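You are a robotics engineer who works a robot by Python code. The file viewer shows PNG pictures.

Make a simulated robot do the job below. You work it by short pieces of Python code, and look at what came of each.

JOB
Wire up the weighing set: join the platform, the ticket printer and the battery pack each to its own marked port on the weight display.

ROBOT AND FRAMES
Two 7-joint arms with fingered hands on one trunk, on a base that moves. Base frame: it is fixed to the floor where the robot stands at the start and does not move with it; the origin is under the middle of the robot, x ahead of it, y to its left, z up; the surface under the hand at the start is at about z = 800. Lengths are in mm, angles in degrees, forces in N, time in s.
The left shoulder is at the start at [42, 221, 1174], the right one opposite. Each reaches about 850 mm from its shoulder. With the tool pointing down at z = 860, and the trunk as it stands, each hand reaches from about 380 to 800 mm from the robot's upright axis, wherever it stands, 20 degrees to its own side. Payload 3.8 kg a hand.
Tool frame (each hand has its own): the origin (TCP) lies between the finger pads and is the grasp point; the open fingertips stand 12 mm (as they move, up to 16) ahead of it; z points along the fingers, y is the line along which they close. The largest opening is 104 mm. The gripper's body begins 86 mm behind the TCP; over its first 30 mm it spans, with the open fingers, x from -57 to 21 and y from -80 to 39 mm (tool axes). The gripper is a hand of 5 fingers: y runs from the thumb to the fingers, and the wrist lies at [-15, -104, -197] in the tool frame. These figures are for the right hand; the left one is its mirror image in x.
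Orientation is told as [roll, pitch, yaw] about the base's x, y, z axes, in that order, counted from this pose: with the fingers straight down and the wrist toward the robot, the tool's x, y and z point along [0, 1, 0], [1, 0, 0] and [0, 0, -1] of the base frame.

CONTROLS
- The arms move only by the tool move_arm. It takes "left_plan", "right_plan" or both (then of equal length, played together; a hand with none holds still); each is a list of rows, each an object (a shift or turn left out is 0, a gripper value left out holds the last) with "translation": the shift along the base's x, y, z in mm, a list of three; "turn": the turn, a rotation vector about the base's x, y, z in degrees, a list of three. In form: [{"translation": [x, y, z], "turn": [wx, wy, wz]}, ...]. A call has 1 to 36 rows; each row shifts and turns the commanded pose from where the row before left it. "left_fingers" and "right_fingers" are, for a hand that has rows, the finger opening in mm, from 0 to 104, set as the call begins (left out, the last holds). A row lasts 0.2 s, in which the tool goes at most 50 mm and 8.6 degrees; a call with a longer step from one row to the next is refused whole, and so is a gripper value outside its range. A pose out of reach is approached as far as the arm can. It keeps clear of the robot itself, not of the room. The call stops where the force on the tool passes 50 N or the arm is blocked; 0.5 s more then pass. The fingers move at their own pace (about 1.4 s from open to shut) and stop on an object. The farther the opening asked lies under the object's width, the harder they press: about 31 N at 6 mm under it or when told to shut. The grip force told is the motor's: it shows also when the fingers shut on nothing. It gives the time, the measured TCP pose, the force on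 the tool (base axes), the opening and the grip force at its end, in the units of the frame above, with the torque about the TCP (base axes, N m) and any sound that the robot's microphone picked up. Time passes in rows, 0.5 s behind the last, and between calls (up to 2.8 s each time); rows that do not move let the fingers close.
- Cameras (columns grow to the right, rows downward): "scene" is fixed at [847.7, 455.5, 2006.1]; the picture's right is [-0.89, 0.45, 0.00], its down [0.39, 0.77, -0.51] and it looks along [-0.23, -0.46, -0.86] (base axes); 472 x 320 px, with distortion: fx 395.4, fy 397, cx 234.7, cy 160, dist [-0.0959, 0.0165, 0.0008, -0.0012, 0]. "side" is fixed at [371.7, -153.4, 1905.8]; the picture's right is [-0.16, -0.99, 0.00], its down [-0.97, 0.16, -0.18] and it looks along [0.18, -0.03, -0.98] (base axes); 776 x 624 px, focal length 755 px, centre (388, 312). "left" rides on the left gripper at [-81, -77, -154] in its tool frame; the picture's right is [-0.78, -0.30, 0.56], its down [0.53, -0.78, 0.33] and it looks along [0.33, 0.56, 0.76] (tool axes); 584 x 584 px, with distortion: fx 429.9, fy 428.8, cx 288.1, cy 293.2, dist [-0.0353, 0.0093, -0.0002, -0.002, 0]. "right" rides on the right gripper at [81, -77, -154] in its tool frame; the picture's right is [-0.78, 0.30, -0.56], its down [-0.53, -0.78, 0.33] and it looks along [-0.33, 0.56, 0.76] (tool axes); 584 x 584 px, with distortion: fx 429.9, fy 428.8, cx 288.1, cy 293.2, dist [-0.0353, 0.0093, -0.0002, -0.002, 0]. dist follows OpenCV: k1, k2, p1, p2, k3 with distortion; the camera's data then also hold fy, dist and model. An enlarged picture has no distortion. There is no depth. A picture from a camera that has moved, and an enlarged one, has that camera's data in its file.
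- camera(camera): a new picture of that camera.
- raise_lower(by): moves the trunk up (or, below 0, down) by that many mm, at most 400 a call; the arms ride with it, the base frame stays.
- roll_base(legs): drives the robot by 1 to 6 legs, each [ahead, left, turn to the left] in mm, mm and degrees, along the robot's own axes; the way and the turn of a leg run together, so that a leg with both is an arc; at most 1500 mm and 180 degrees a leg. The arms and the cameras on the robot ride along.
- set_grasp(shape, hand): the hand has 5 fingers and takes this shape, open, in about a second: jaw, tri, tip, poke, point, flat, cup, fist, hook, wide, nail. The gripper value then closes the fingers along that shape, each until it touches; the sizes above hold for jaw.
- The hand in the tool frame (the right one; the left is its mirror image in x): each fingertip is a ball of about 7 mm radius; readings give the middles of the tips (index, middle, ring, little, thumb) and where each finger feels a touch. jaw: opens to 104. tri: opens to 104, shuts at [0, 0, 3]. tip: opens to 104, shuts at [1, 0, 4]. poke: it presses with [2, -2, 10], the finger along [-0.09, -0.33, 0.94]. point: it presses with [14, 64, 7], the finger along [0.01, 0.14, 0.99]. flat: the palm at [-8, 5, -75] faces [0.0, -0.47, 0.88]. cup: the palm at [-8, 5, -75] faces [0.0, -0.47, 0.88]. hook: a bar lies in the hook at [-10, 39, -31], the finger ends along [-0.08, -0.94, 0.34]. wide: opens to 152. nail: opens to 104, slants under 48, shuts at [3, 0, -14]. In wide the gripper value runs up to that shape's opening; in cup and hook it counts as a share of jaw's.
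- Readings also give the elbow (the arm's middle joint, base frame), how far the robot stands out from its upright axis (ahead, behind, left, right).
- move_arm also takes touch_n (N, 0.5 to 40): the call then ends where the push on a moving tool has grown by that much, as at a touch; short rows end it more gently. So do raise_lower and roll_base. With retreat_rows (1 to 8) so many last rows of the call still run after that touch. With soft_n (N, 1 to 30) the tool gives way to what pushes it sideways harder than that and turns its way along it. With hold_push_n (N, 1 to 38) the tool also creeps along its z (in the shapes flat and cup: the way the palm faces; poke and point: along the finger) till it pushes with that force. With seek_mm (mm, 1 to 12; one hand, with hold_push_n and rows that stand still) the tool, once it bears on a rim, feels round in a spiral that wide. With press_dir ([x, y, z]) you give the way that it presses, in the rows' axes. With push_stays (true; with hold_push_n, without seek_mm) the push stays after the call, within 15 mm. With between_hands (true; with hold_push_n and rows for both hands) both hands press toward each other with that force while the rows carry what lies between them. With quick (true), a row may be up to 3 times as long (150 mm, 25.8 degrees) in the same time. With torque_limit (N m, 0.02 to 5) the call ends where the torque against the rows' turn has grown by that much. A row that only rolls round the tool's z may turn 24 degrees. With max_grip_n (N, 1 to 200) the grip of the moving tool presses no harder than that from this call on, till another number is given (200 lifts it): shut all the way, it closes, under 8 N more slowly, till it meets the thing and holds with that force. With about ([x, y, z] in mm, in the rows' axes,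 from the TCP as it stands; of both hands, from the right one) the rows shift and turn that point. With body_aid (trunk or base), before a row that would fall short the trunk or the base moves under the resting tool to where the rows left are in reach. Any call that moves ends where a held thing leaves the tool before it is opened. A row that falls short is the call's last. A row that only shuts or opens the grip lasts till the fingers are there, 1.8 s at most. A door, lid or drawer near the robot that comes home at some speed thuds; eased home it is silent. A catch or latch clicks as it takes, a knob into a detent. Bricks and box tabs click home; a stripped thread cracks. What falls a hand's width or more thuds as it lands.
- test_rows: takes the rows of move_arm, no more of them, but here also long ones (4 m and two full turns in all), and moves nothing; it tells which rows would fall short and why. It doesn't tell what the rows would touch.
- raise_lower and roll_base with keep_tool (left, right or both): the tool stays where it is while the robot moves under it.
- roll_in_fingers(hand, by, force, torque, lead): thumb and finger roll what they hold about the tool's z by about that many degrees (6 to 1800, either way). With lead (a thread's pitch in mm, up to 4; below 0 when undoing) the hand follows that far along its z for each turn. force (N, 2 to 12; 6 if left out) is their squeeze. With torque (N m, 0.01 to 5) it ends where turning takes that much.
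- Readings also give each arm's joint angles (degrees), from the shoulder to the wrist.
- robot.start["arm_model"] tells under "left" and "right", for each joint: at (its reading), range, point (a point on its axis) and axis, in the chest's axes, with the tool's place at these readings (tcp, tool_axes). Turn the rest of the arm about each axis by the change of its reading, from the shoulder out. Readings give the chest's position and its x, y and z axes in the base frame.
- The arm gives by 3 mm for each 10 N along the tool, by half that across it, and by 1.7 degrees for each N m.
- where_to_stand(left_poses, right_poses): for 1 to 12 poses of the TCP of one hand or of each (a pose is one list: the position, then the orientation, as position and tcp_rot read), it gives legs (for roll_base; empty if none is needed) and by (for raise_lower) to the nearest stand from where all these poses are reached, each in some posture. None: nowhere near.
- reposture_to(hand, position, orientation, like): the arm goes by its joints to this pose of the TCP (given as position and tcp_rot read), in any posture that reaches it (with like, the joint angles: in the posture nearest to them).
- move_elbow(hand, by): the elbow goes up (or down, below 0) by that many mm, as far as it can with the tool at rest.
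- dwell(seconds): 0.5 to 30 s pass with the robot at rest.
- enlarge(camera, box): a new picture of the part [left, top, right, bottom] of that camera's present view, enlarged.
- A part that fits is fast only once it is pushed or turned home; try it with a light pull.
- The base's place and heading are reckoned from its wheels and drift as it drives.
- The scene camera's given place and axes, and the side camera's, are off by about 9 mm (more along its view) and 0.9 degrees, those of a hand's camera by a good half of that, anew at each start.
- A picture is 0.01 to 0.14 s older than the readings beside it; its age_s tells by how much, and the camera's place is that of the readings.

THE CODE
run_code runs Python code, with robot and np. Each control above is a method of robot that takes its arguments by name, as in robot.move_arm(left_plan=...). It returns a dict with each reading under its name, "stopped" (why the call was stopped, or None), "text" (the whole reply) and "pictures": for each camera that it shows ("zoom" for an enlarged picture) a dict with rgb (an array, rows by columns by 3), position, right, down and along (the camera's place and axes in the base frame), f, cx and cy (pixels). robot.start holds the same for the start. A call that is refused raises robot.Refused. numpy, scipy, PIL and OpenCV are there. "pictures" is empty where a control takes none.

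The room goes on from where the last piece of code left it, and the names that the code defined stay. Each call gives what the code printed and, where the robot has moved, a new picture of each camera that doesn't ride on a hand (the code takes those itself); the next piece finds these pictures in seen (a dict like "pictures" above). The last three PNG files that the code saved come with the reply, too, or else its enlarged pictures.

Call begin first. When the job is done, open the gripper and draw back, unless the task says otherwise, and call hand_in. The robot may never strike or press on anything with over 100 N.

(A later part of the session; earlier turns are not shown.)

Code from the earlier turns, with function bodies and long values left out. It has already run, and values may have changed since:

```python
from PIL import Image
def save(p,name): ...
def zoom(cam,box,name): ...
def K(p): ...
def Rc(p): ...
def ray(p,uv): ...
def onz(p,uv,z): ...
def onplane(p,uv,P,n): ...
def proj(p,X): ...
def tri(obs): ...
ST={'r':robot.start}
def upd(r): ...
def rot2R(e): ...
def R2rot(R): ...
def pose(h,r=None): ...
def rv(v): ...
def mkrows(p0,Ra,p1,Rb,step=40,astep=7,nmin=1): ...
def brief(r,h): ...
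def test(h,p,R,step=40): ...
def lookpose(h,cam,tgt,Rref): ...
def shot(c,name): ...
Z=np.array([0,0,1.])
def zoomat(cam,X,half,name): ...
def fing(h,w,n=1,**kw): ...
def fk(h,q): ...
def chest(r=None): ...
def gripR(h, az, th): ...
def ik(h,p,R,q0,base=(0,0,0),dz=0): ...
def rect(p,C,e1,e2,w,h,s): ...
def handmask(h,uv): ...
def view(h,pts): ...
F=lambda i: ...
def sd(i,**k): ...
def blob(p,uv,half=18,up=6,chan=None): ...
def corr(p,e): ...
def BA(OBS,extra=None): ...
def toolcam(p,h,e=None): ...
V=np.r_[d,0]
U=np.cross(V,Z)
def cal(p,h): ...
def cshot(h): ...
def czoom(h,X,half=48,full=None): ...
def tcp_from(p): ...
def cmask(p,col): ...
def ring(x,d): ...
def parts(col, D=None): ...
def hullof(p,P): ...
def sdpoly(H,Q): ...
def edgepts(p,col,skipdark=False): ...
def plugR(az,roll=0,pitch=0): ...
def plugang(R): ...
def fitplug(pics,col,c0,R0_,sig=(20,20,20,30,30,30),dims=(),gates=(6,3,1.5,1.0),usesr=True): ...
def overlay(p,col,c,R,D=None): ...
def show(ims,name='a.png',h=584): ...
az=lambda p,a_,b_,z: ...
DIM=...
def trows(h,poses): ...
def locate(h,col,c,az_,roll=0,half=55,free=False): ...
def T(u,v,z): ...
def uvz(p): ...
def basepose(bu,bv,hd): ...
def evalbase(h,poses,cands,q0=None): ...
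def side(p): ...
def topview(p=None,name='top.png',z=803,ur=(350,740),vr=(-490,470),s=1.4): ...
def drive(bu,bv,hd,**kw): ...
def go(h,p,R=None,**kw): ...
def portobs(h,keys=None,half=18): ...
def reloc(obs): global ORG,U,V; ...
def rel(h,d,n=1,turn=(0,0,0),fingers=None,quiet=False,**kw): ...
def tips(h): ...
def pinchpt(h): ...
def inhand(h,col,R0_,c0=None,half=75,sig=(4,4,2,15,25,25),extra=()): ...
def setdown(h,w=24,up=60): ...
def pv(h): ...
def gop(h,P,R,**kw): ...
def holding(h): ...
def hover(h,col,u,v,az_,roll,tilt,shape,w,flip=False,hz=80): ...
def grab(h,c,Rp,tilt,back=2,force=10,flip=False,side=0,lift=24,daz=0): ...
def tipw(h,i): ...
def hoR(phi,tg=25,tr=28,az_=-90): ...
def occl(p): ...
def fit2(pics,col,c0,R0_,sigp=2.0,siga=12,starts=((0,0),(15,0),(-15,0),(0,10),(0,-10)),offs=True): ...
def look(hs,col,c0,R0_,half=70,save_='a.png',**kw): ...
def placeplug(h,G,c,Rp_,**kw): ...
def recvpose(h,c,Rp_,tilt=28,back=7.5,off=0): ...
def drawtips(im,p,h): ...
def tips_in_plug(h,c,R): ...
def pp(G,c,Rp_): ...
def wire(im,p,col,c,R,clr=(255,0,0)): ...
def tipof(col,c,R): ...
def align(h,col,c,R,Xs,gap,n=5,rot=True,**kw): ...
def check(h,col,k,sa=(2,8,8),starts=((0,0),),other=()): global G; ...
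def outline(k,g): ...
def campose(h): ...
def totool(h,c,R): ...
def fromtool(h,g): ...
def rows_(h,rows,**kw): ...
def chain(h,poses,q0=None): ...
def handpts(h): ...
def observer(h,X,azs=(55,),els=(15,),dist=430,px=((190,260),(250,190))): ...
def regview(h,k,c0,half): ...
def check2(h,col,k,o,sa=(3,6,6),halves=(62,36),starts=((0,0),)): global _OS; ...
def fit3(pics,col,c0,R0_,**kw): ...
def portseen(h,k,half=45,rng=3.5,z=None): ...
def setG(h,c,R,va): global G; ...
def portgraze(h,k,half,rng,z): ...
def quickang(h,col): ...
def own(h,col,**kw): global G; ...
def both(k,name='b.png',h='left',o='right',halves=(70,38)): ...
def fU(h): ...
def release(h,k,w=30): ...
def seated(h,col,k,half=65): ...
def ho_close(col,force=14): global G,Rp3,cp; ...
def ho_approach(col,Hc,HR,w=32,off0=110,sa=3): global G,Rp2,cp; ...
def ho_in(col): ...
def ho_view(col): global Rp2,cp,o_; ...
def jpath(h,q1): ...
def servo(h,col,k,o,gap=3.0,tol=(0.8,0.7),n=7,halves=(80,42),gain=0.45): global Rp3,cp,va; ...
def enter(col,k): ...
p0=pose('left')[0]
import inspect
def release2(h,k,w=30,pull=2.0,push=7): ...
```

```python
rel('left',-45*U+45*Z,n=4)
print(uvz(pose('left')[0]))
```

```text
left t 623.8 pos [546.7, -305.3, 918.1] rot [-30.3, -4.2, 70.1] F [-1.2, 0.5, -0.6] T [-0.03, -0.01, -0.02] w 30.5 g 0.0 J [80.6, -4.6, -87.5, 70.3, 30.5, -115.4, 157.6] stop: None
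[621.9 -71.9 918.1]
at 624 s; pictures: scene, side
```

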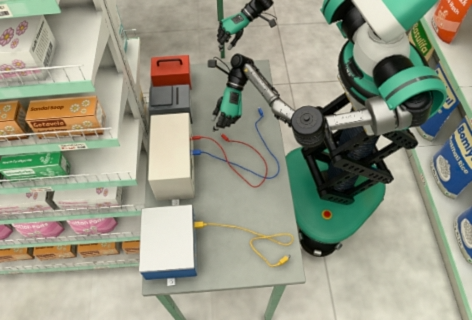

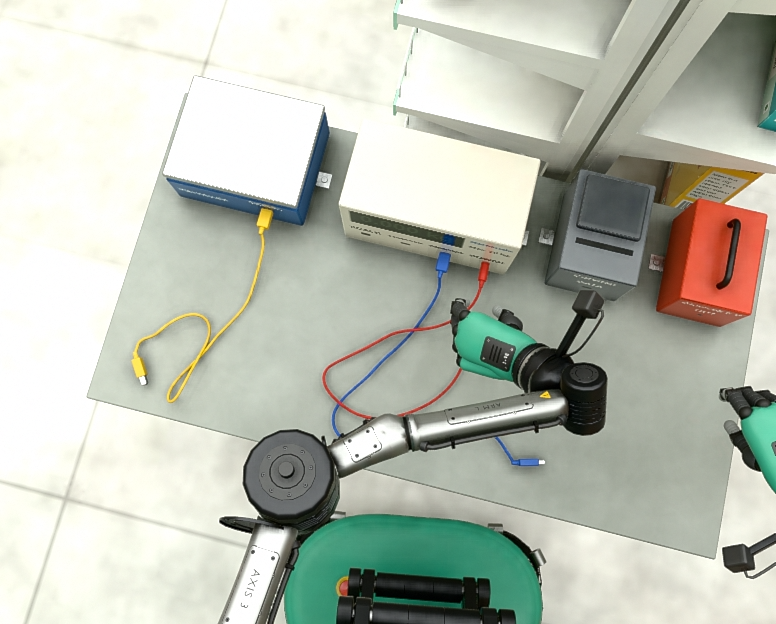

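```python
z=robot.enlarge(camera='side',box=[90,260,290,420])['pictures']['zoom']
Image.fromarray(z['rgb']).save('a.png')
topview(name='top.png',ur=(350,720),vr=(-100,470),s=2.2)
A=(T(520,100,940),gripR('left',-60,20))
for tilt in (10,25):
    print('tilt',tilt)
    trows('left',[A,(T(470,300,900),gripR('left',-110,tilt)),(T(435,392,830),gripR('left',-145,tilt)),(T(435,392,806),gripR('left',-145,tilt)),(T(435,392,850),gripR('left',-145,tilt)),(T(540,100,850),gripR('left',-80,tilt))])
```

```text
tilt 10
every row is in reach
left fingertips at the last pose, as now bent (base frame): [[559.0, -119.0, 848.0], [538.0, -96.0, 896.0], [539.0, -79.0, 901.0], [540.0, -67.0, 906.0], [515.0, -109.0, 849.0]]
tilt 25
every row is in reach
left fingertips at the last pose, as now bent (base frame): [[559.0, -120.0, 848.0], [540.0, -86.0, 890.0], [541.0, -67.0, 891.0], [542.0, -54.0, 893.0], [515.0, -110.0, 849.0]]
at 624 s; pictures: scene, side, a.png, top.png
```

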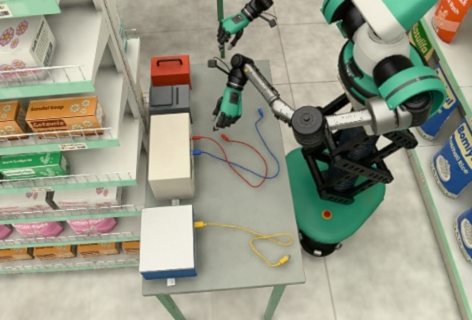

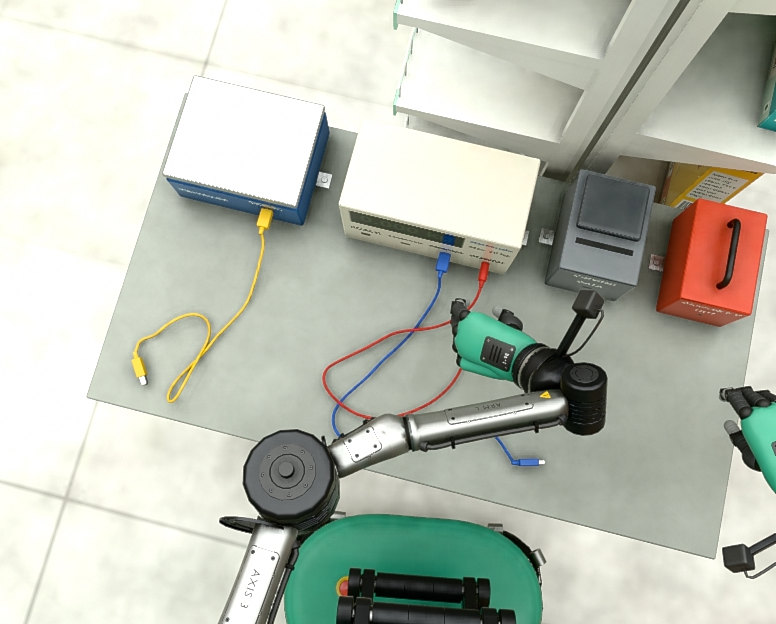

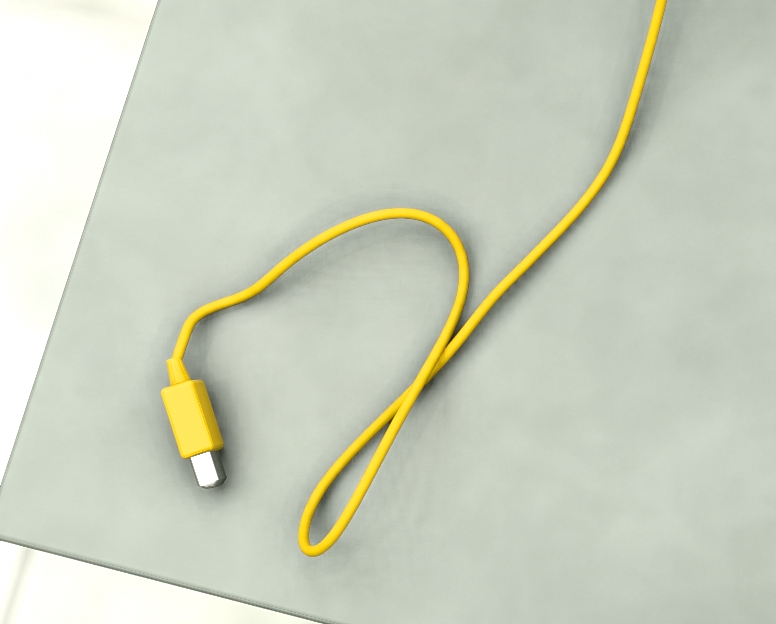

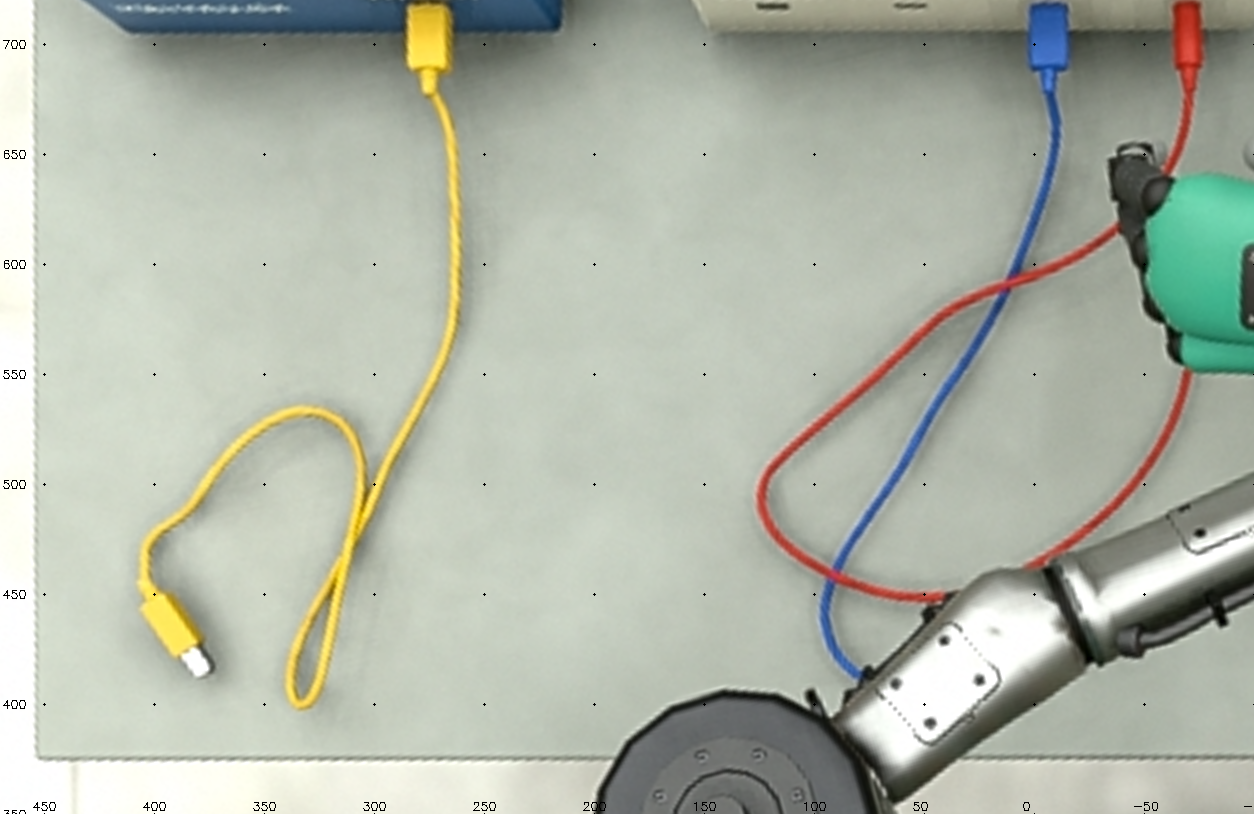

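```python
print(DIM)
go('left',T(520,100,950),gripR('left',-60,20),quiet=True)
go('left',T(470,300,920),gripR('left',-110,10),quiet=True)
c,Rp,z=hover('left','yellow',436,392,-145,90,10,'tip',26)
brief(ST['r'],'left'); print(uvz(c),plugang(Rp))
```

```text
{'red': {'L': 28.2, 'W': 12.3, 'H': 12.3, 'SL': 10, 'S0': 8, 'S1': 5.5, 'TL': 9, 'TW': 5.5, 'TH': 5.5}, 'blue': {'L': 27.3, 'W': 16.9, 'H': 9.4, 'SL': 10, 'S0': 8, 'S1': 5.5, 'TL': 9, 'TW': 12.4, 'TH': 4.5}, 'yellow': {'L': 27.3, 'W': np.float64(16.718401050786326), 'H': np.float64(12.681543813779703), 'SL': 10, 'S0': 8, 'S1': 5.5, 'TL': 13.3, 'TW': 11.5, 'TH': 7.7}}
plug [439.4 389.2 808.4] [-151.2   90.    -0. ] rms 0.26
left t 631.5 pos [561.5, 197.3, 832.0] rot [-10.4, 0.1, -77.5] F [-0.3, -1.2, -0.8] T [-0.02, -0.01, -0.03] w 26.1 g 0.1 J [78.0, 70.7, -91.5, 61.4, 134.0, -73.3, -83.9] stop: None
[439.4 389.2 808.4] [-151.2   90.    -0. ]
at 632 s; pictures: scene, side, 1159_zoom.png
```

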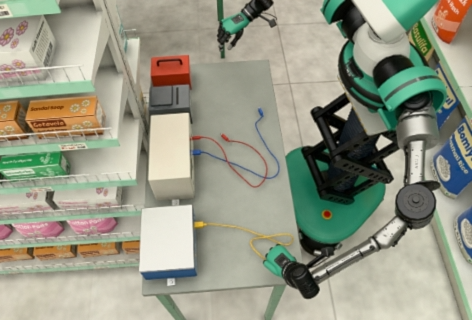

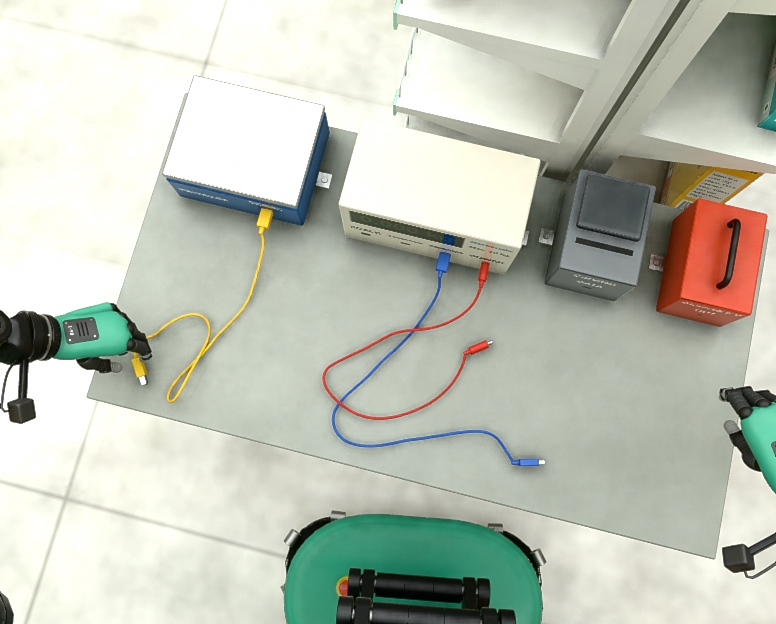

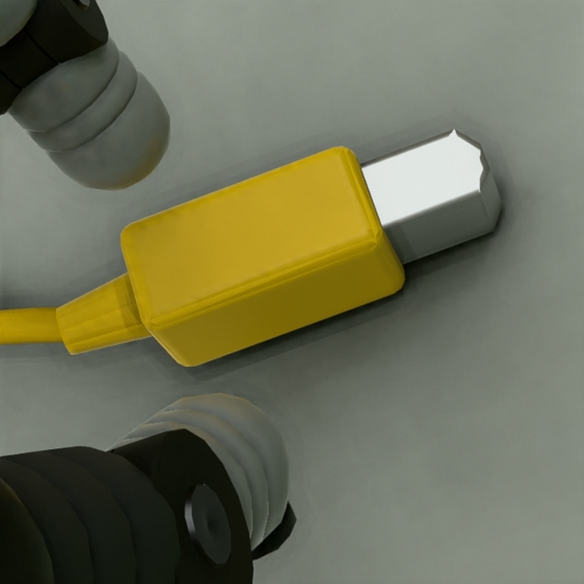

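```python
grab('left',c,Rp,10,back=2,force=15,lift=30)
upd(robot.dwell(seconds=1))
cp,Rp2,pics,ims=look(['left'],'yellow',c+30*Z,Rp); G=totool('left',cp,Rp2); print(G[0])
```

```text
touch True [[6.8, 20.9, 10.3], None, None, None, None]
tips tool [[-0.5, 20.2, 3.7], [-0.4, -20.6, 2.9]] world [451.5 372.1 809. ] [432.1 407.9 810.1]
tips tool [[-1.9, 11.1, 3.0], [-0.9, -12.3, 1.7]] world [446.3 379.4 810.4] [436.1 400.5 811.7]
left t 639.1 pos [557.7, 189.9, 842.4] rot [-9.9, 0.4, -83.8] F [0.0, 0.7, -0.4] T [0.02, 0.01, -0.01] w 12.6 g 14.9 J [78.5, 69.8, -89.4, 62.1, 131.0, -77.6, -86.0] stop: None
   left_touch [[-0.7, 7.0, 3.0], None, None, None, [0.1, -5.6, 1.9]]
tips tool [[-0.8, 11.3, 2.7], [0.1, -11.0, 2.5]] world [446.  379.  839.8] [436. 399. 840.]
holding True
seen [439.2 388.6 839.7] [-152.9   88.7  -12.3] (65, 0.2, [0.4, 1.4, -0.5, -1.1, -1.5, -12.3])
[-2.1  1.2  3.7]
at 640 s; pictures: scene, side, a.png
```

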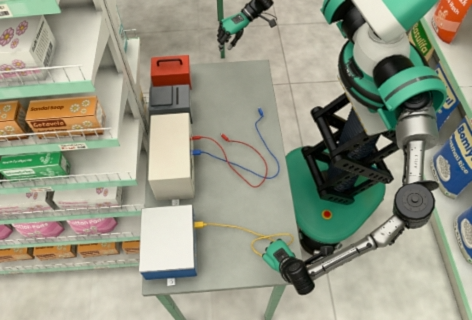

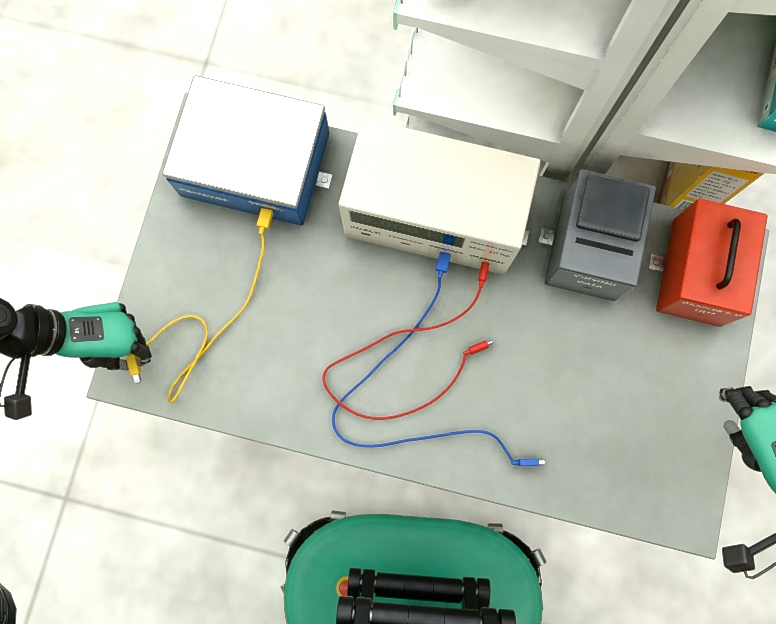

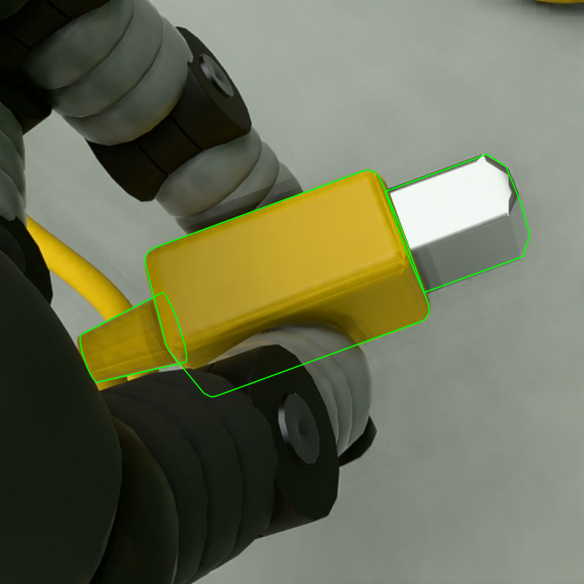

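```python
trows('right',[(T(520,-200,950),gripR('right',100,25)),(T(590,100,900),gripR('right',100,25)),(T(590,115,808),gripR('right',100,25))])
for u,v,z_,az in [(440,385,870,-145),(445,300,875,-120),(480,220,875,-95)]:
    r=placeplug('left',G,T(u,v,z_),plugR(az,90,0),step=15,astep=4,quiet=True); print(np.round(r['left_contact_force'],1),holding('left'))
brief(ST['r'],'left')
```

```text
every row is in reach
right fingertips at the last pose, as now bent (base frame): [[609.0, -123.0, 804.0], [579.0, -147.0, 847.0], [572.0, -164.0, 847.0], [568.0, -176.0, 849.0], [569.0, -115.0, 805.0]]
[ 0.3 -0.4 -0.2] True
[-0.2  0.8  0.4] True
[ 0.3 -0.2  0. ] True
left t 645.0 pos [528.1, 24.0, 878.8] rot [-22.0, -1.1, -26.2] F [0.3, -0.2, 0.0] T [0.03, -0.03, 0.0] w 13.0 g 14.8 J [76.8, 85.1, -89.2, 112.3, 95.2, -31.4, 13.1] stop: None
   left_touch [[-4.9, 7.2, 2.4], None, None, None, [-2.1, -6.0, 1.0]]
at 645 s; pictures: scene, side
```

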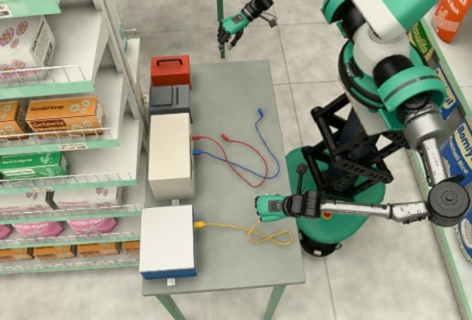

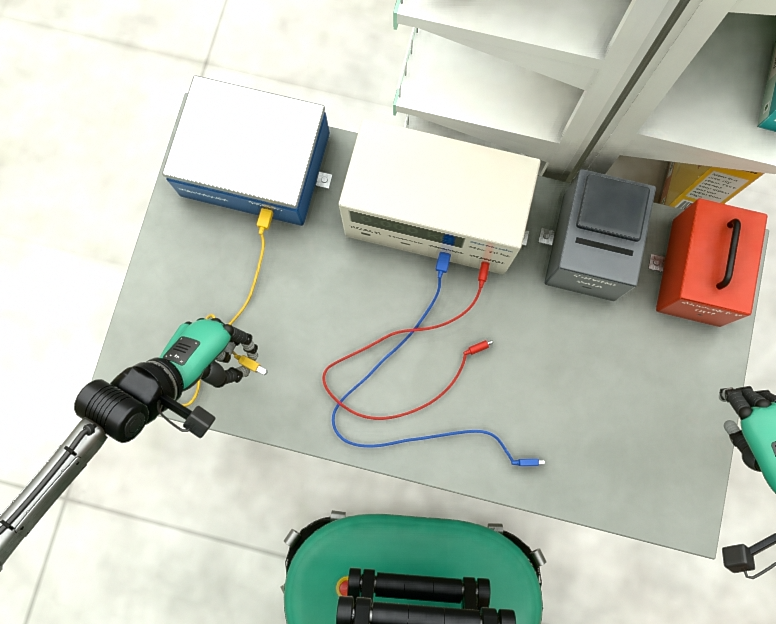

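```python
for u,v,z_,az in [(540,160,860,-85),(590,125,830,-80)]:
    r=placeplug('left',G,T(u,v,z_),plugR(az,90,0),step=12,astep=4,quiet=True); print(np.round(r['left_contact_force'],1),holding('left'))
upd(robot.dwell(seconds=0.7))
cp,Rp2,pics,ims=look(['left'],'yellow',*fromtool('left',G)); G=totool('left',cp,Rp2); print(G[0])
topview(name='top.png',ur=(350,720),vr=(-100,470),s=2.0);
```

```text
[-0.7  0.2  0.5] True
[ 0.3 -0.8 -0.2] True
seen [586.5 123.2 829.5] [-104.6   97.9    0.1] (66, 0.08, [0.3, 0.1, 1.7, 7.9, -24.3, 1.7])
[-2.4 -0.6  3.8]
at 650 s; pictures: scene, side, a.png, top.png
```

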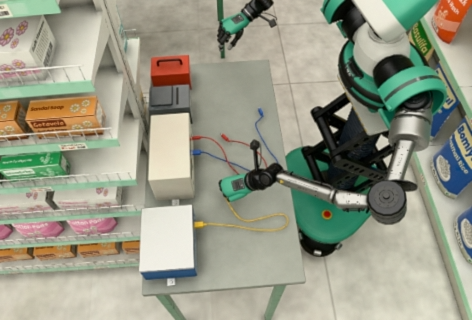

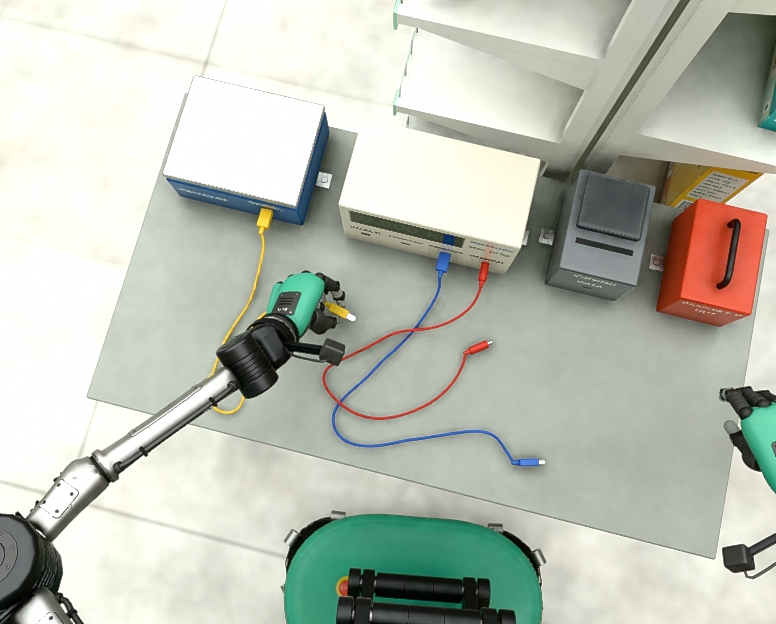

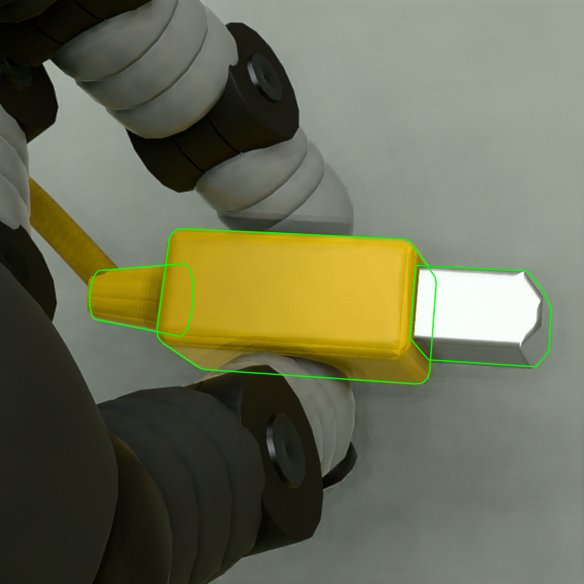

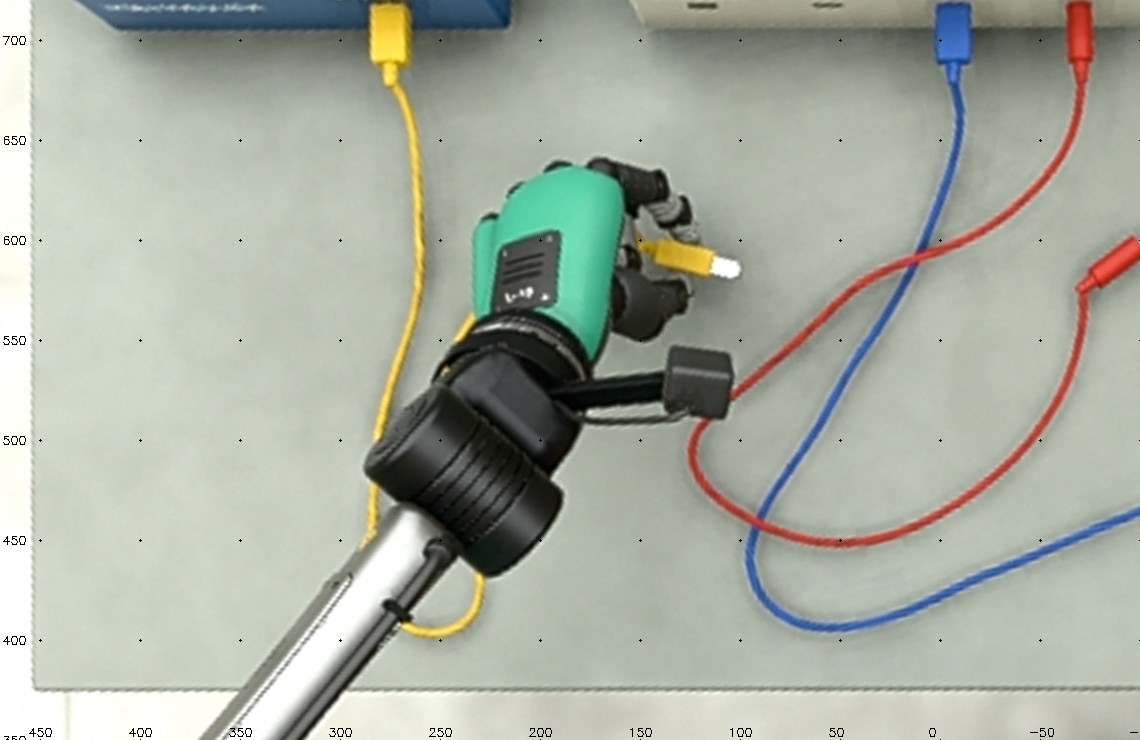

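```python
r=placeplug('left',G,T(585,120,820),plugR(-92,90,0),step=8,astep=3,quiet=True)
upd(robot.dwell(seconds=0.5))
cp,Rp2,pics,ims=look(['left'],'yellow',*fromtool('left',G),save_=None)
setdown('left',26,25)
c,Rp,z=locate('left','yellow',T(585,120,808),plugang(Rp2)[0],90,half=65)
rel('left',60*Z,n=3,quiet=True)
go('left',T(520,290,970),gripR('left',-80,20),quiet=True)
topview(name='top.png',ur=(350,720),vr=(-100,470),s=2.0);
```

```text
seen [587.4 114.6 823. ] [-71.6  84.9   2.1] (67, 0.09, [2.8, 1.0, -1.6, -4.7, 20.1, 3.2])
down at [586.9 117.  809.8] True
plug [575.7 114.9 808.4] [-93.7  90.    0. ] rms 0.47
at 660 s; pictures: scene, side, top.png
```

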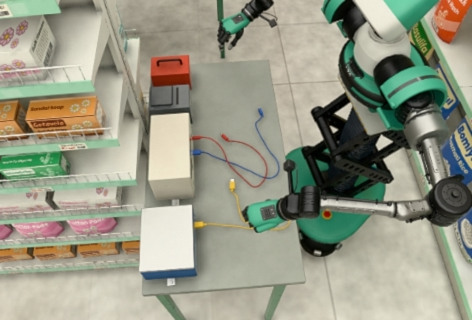

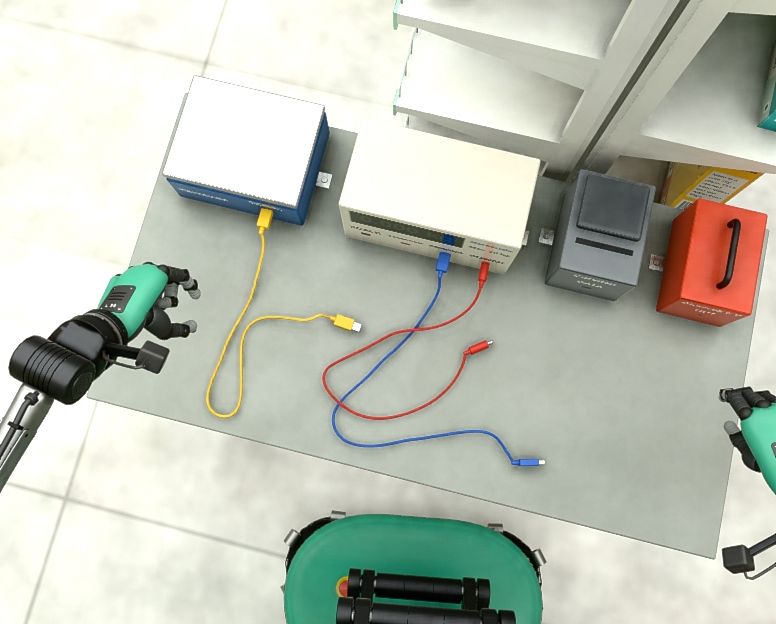

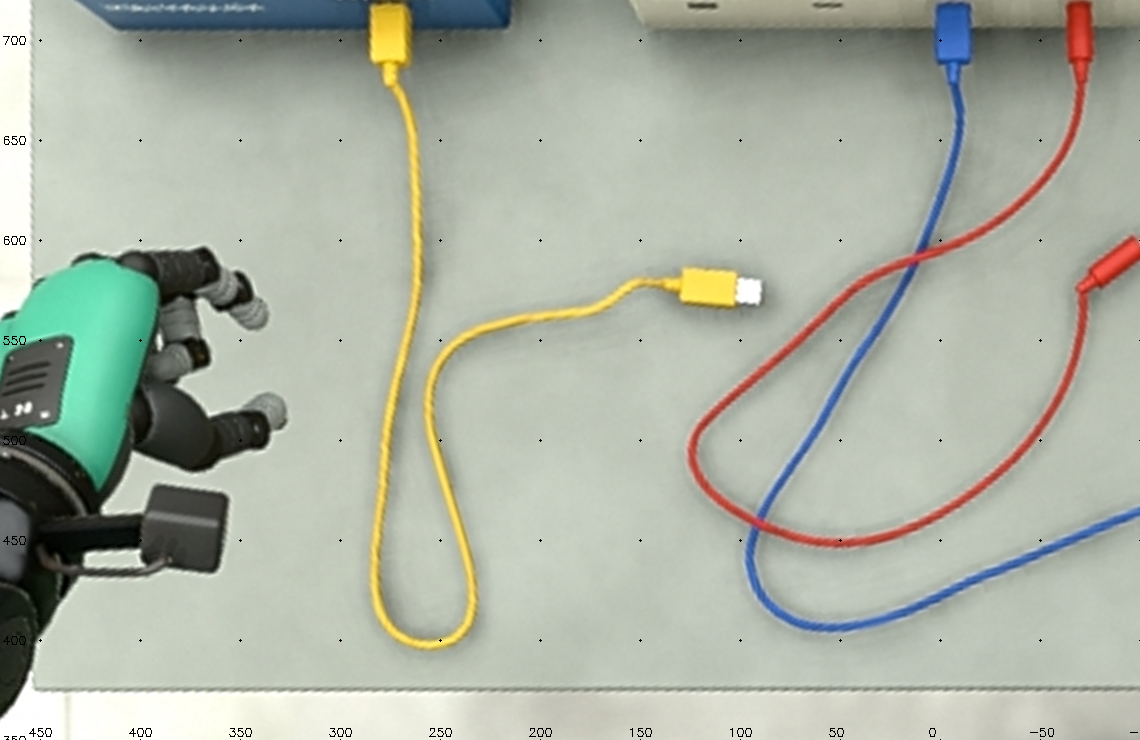

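```python
c,Rp,z=hover('left','yellow',577,116,-94,0,28,'tip',30)
brief(ST['r'],'left'); print(uvz(c),plugang(Rp))
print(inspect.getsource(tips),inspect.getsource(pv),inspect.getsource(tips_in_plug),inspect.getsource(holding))
```

```text
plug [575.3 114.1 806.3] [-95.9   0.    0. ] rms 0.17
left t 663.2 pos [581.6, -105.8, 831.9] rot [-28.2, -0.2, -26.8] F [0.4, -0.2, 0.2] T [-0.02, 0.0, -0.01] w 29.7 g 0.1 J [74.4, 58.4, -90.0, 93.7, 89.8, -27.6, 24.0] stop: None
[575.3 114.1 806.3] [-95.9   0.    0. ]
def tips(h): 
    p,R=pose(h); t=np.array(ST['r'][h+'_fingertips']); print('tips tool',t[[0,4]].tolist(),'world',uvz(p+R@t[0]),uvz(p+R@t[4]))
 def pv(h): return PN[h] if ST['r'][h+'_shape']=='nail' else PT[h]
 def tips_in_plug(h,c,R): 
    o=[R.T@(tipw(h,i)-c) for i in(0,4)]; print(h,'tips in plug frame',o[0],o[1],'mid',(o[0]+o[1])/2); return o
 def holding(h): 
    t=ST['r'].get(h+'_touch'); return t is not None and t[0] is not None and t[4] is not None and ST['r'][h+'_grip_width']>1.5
at 663 s; pictures: scene, side, 1206_zoom.png
```

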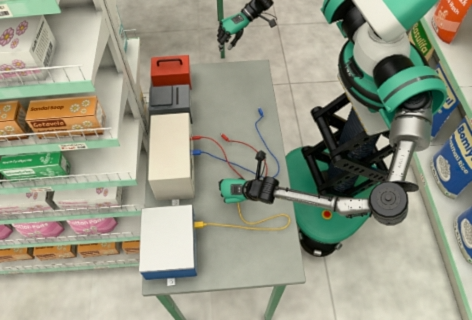

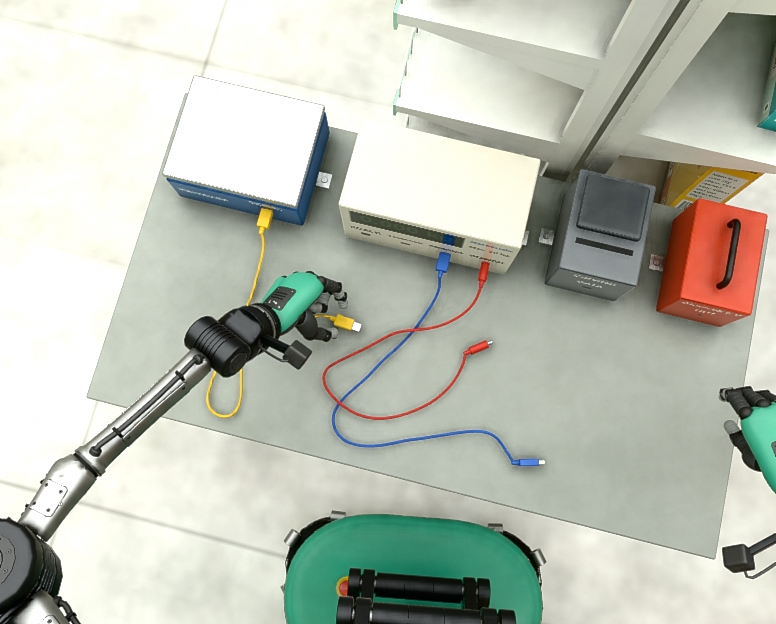

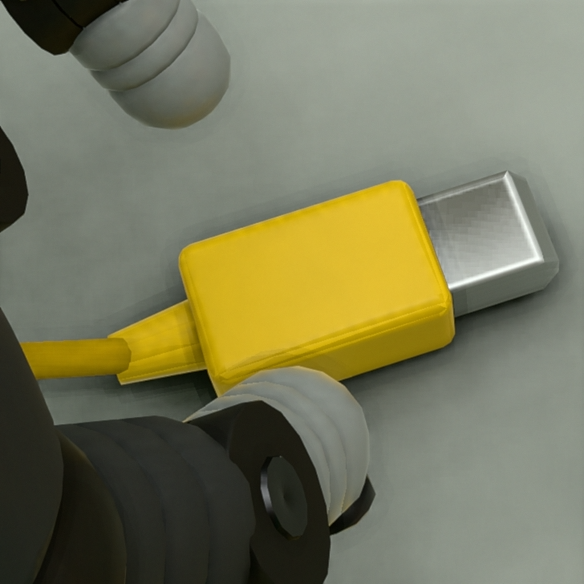

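```python
def grab2(h,c,Rp,tilt,back=2,force=10,flip=False,side=0,lift=24,daz=0,up=0.0):
    R=gripR(h,plugang(Rp)[0]+(180 if flip else 0)+daz,tilt); P=c-back*Rp[:,0]+side*np.cross(Z,Rp[:,0])
    gop(h,np.r_[P[:2],824],R,step=10,quiet=True)
    gop(h,np.r_[P[:2],815],R,step=5,quiet=True)
    r=rel(h,[0,0,-13],n=13,touch_n=2.5,quiet=True); print('touch',r['stopped'] is not None,r.get(h+'_touch'),r[h+'_contact_force']); tips(h)
    if up: rel(h,[0,0,up],quiet=True)
    r=rel(h,[0,0,0],n=6,fingers=0,max_grip_n=force,quiet=True); print(r[h+'_contact_force'],r.get(h+'_touch'))
    tips(h)
    if lift: r=rel(h,[0,0,lift],n=4); tips(h)
    print('holding',holding(h)); return holding(h)
ok=grab2('left',c,Rp,28,back=7,force=12,lift=24)
upd(robot.dwell(seconds=1))
cp,Rp3,pics,ims=look(['left'],'yellow',c+24*Z,Rp); G=totool('left',cp,Rp3); print(G[0]); tips_in_plug('left',cp,Rp3)
```

```text
touch True [None, None, None, None, [4.9, -25.3, 11.2]] [0.1, 0.6, 1.3]
tips tool [[0.9, 22.0, 3.8], [0.0, -23.4, 3.5]] world [600.4 121.3 808.8] [555.2 125.4 809.5]
[-0.3, 0.1, 0.5] [[-0.9, 6.6, 4.3], None, None, None, [0.2, -10.8, 4.8]]
tips tool [[-1.4, 12.4, 4.0], [-0.9, -15.9, 3.4]] world [590.7 120.3 809.5] [562.6 124.  809.8]
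left t 669.9 pos [581.4, -108.5, 836.7] rot [-27.9, 0.0, -28.6] F [-0.1, 0.0, -0.1] T [0.04, -0.01, -0.03] w 12.8 g 5.1 J [73.9, 58.1, -88.2, 93.0, 92.4, -29.5, 20.0] stop: None
   left_touch [[-0.9, 6.9, 3.1], None, None, None, [-1.3, -10.4, 2.5]]
tips tool [[-1.4, 12.4, 4.0], [0.3, -16.5, 3.0]] world [590.2 118.7 833.8] [561.7 123.7 833.9]
holding True
seen [574.7 112.6 832. ] [-94.3   1.7  -2.5] (76, 0.09, [1.6, -0.5, 1.6, 1.6, 2.6, 1.6])
[-6.  -1.5 10.1]
left tips in plug frame [-7.4 15.   0.7] [ -8.5 -13.9   2.1] mid [-7.9  0.5  1.4]
at 671 s; pictures: scene, side, a.png
```

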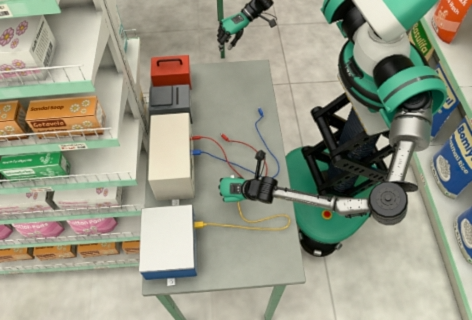

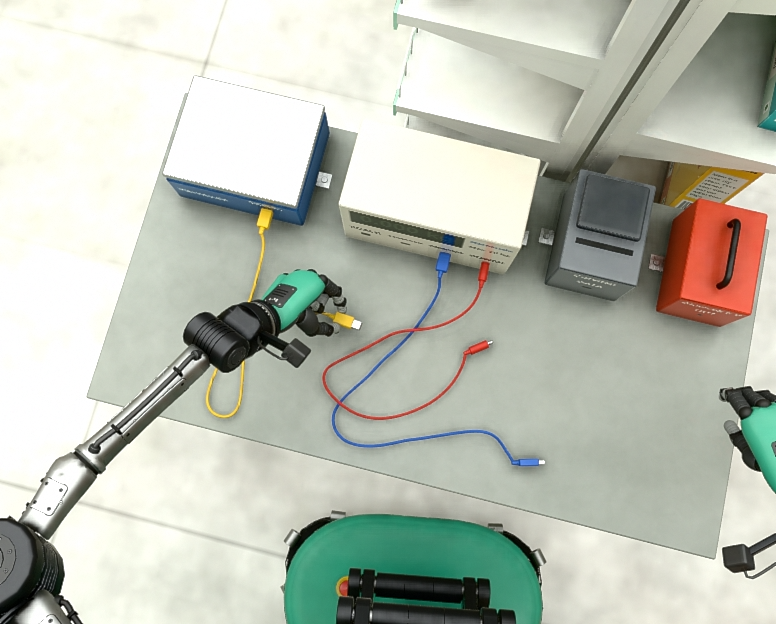

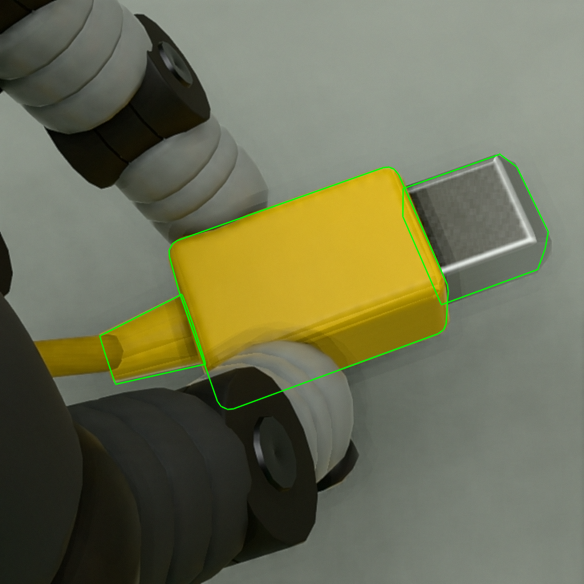

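```python
brief(ST['r'],'left')
rel('left',-19*Z,n=4)
r=rel('left',[0,0,0],n=8,fingers=0,max_grip_n=14); tips('left')
upd(robot.dwell(seconds=1.5)); brief(ST['r'],'left')
cp,Rp3,pics,ims=look(['left'],'yellow',*fromtool('left',G)); G=totool('left',cp,Rp3); print(G[0]); tips_in_plug('left',cp,Rp3)
```

```text
left t 670.9 pos [581.3, -108.4, 836.3] rot [-27.9, 0.0, -28.6] F [0.5, 1.2, -1.0] T [0.0, 0.02, 0.04] w 13.1 g 5.1 J [73.8, 58.1, -88.2, 93.0, 92.4, -29.5, 19.9] stop: None
   left_touch [[-1.0, 7.0, 4.1], None, None, None, [-2.2, -10.7, 3.0]]
left t 672.0 pos [581.8, -107.8, 816.5] rot [-27.9, -0.2, -28.7] F [0.0, 0.0, -0.2] T [0.0, 0.02, 0.01] w 13.1 g 5.6 J [71.6, 56.7, -88.2, 90.7, 93.0, -27.8, 17.8] stop: None
   left_touch [[-0.9, 7.4, 4.5], None, None, None, [-1.6, -10.0, 3.1]]
left t 673.7 pos [581.8, -107.7, 816.9] rot [-27.8, -0.1, -28.6] F [-0.4, -0.9, -0.2] T [0.0, -0.03, -0.04] w 12.7 g 5.9 J [71.7, 56.7, -88.2, 90.8, 92.9, -27.8, 18.0] stop: None
   left_touch [[-0.3, 7.1, 4.6], None, None, None, [-1.0, -9.6, 3.1]]
tips tool [[-1.4, 12.4, 4.0], [-1.0, -15.8, 2.8]] world [590.3 119.6 814. ] [562.4 123.5 814.9]
left t 675.2 pos [581.8, -107.7, 816.9] rot [-27.8, -0.1, -28.6] F [-0.1, 0.7, 0.5] T [-0.01, -0.02, 0.0] w 12.7 g 6.3 J [71.7, 56.7, -88.2, 90.8, 92.9, -27.8, 18.0] stop: None
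   left_touch [[-0.9, 7.3, 4.6], None, None, None, [-1.2, -10.4, 2.9]]
seen [572.7 114.6 813.1] [-95.5   2.6  -2.8] (76, 0.11, [-0.8, -1.0, 1.9, 1.0, 0.1, -1.2])
[-6.3 -2.5  8.1]
left tips in plug frame [-6.7 17.  -0.1] [ -7.9 -11.1   1.9] mid [-7.3  3.   0.9]
at 675 s; pictures: scene, side, a.png
```

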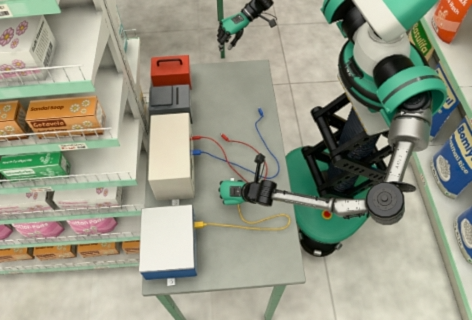

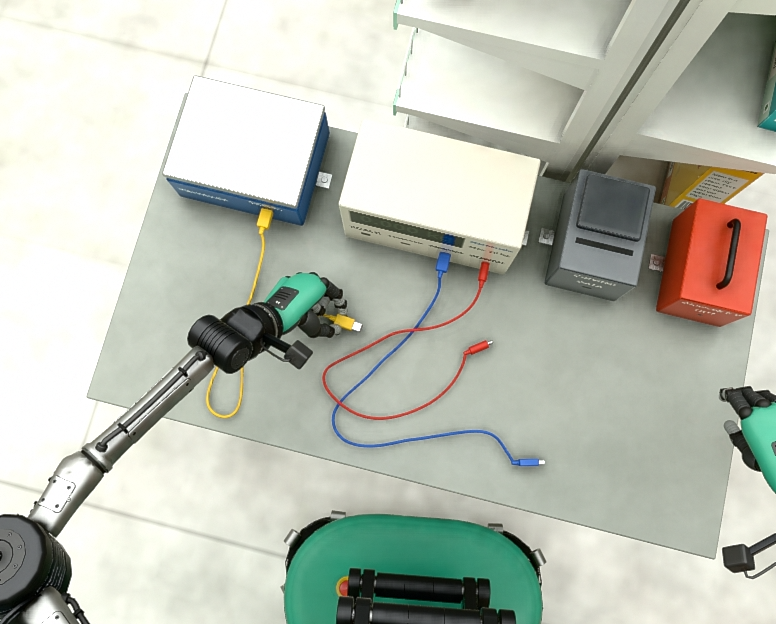

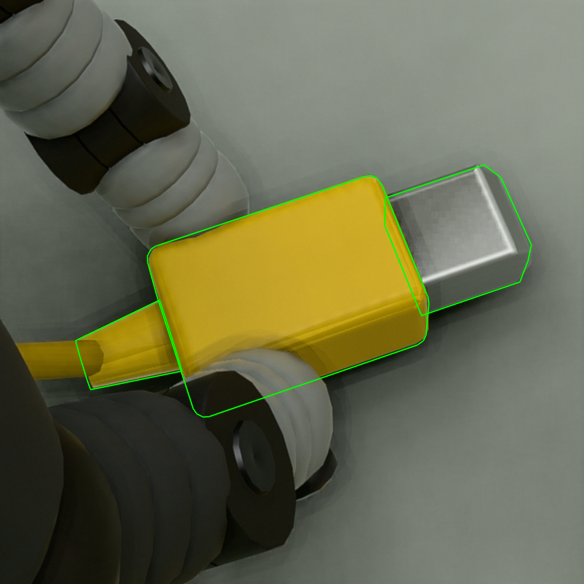

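```python
r=rel('left',[0,0,-9],n=9,touch_n=2.0); fing('left',25); 
rel('left',[0,0,2],n=2,quiet=True); upd(robot.dwell(seconds=0.5))
c,Rp,z=locate('left','yellow',T(574,114,806),-95,0,half=65)
tips_in_plug('left',c,Rp)
R=gripR('left',plugang(Rp)[0],28); P=c-6*Rp[:,0]
gop('left',np.r_[P[:2],813],R,step=3,quiet=True)
r=rel('left',[0,0,-9],n=12,touch_n=2.5); tips_in_plug('left',c,Rp)
r=rel('left',[0,0,0],n=10,fingers=0,max_grip_n=6); tips_in_plug('left',c,Rp)
r=rel('left',[0,0,0],n=8,fingers=0,max_grip_n=14); tips_in_plug('left',c,Rp)
cp,Rp3,pics,ims=look(['left'],'yellow',c,Rp); G=totool('left',cp,Rp3); print(G[0]); tips_in_plug('left',cp,Rp3)
```

```text
left t 677.2 pos [579.9, -108.5, 811.5] rot [-27.8, -0.1, -28.6] F [0.5, -0.2, 1.3] T [0.0, 0.0, 0.02] w 12.8 g 6.5 J [71.1, 56.5, -88.1, 90.4, 93.1, -27.4, 17.4] stop: stopped in row 7 (left hand): the force on the tool changed by as much as was asked; the commanded pose now lies on the row's line, as far along as the tool got
   left_touch [[-1.2, 6.9, 3.7], None, None, None, [0.1, -10.9, 3.0]]
plug [573.9 114.4 806.3] [-96.9   0.    0. ] rms 0.16
left tips in plug frame [-6.4 17.6  1.3] [ -6.7 -14.8   3.2] mid [-6.5  1.4  2.3]
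left t 683.1 pos [579.3, -107.3, 812.4] rot [-27.9, 0.0, -29.5] F [0.7, 1.4, 0.8] T [0.01, 0.02, -0.02] w 24.4 g 0.0 J [70.7, 56.6, -87.5, 90.3, 94.2, -28.1, 15.6] stop: stopped in row 8 (left hand): the force on the tool changed by as much as was asked; the commanded pose now lies on the row's line, as far along as the tool got
   left_touch [[4.5, 20.1, 11.3], None, None, None, [5.7, -22.4, 10.9]]
left tips in plug frame [-7.4 20.1  2.1] [ -7.6 -18.4   3. ] mid [-7.5  0.8  2.6]
left t 685.2 pos [579.4, -107.8, 811.8] rot [-27.9, 0.0, -29.5] F [0.1, 0.1, -0.3] T [-0.01, 0.02, 0.02] w 13.0 g 3.1 J [70.7, 56.5, -87.5, 90.4, 94.0, -28.0, 15.8] stop: None
   left_touch [[-1.2, 7.1, 5.0], None, None, None, [0.3, -10.5, 3.8]]
left tips in plug frame [-5.9 14.   2.4] [ -7.5 -14.6   2. ] mid [-6.7 -0.3  2.2]
left t 686.9 pos [579.4, -107.7, 811.9] rot [-27.9, 0.0, -29.5] F [-0.1, -1.5, 0.9] T [-0.04, 0.02, -0.03] w 12.0 g 6.7 J [70.7, 56.5, -87.5, 90.4, 94.0, -28.1, 15.8] stop: None
   left_touch [[-1.4, 7.9, 4.2], None, None, None, [0.3, -10.1, 3.7]]
left tips in plug frame [-6.6 13.3  1.8] [ -6.2 -13.6   3.7] mid [-6.4 -0.2  2.7]
seen [571.5 112.8 807.9] [-99.3   2.6   2.1] (76, 0.12, [1.9, -2.2, 1.5, 2.5, -2.1, -2.3])
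[-6.  -1.8  9.3]
left tips in plug frame [-9.2 15.1 -0.1] [ -7.6 -11.7   2.9] mid [-8.4  1.7  1.4]
at 687 s; pictures: scene, side, a.png
```

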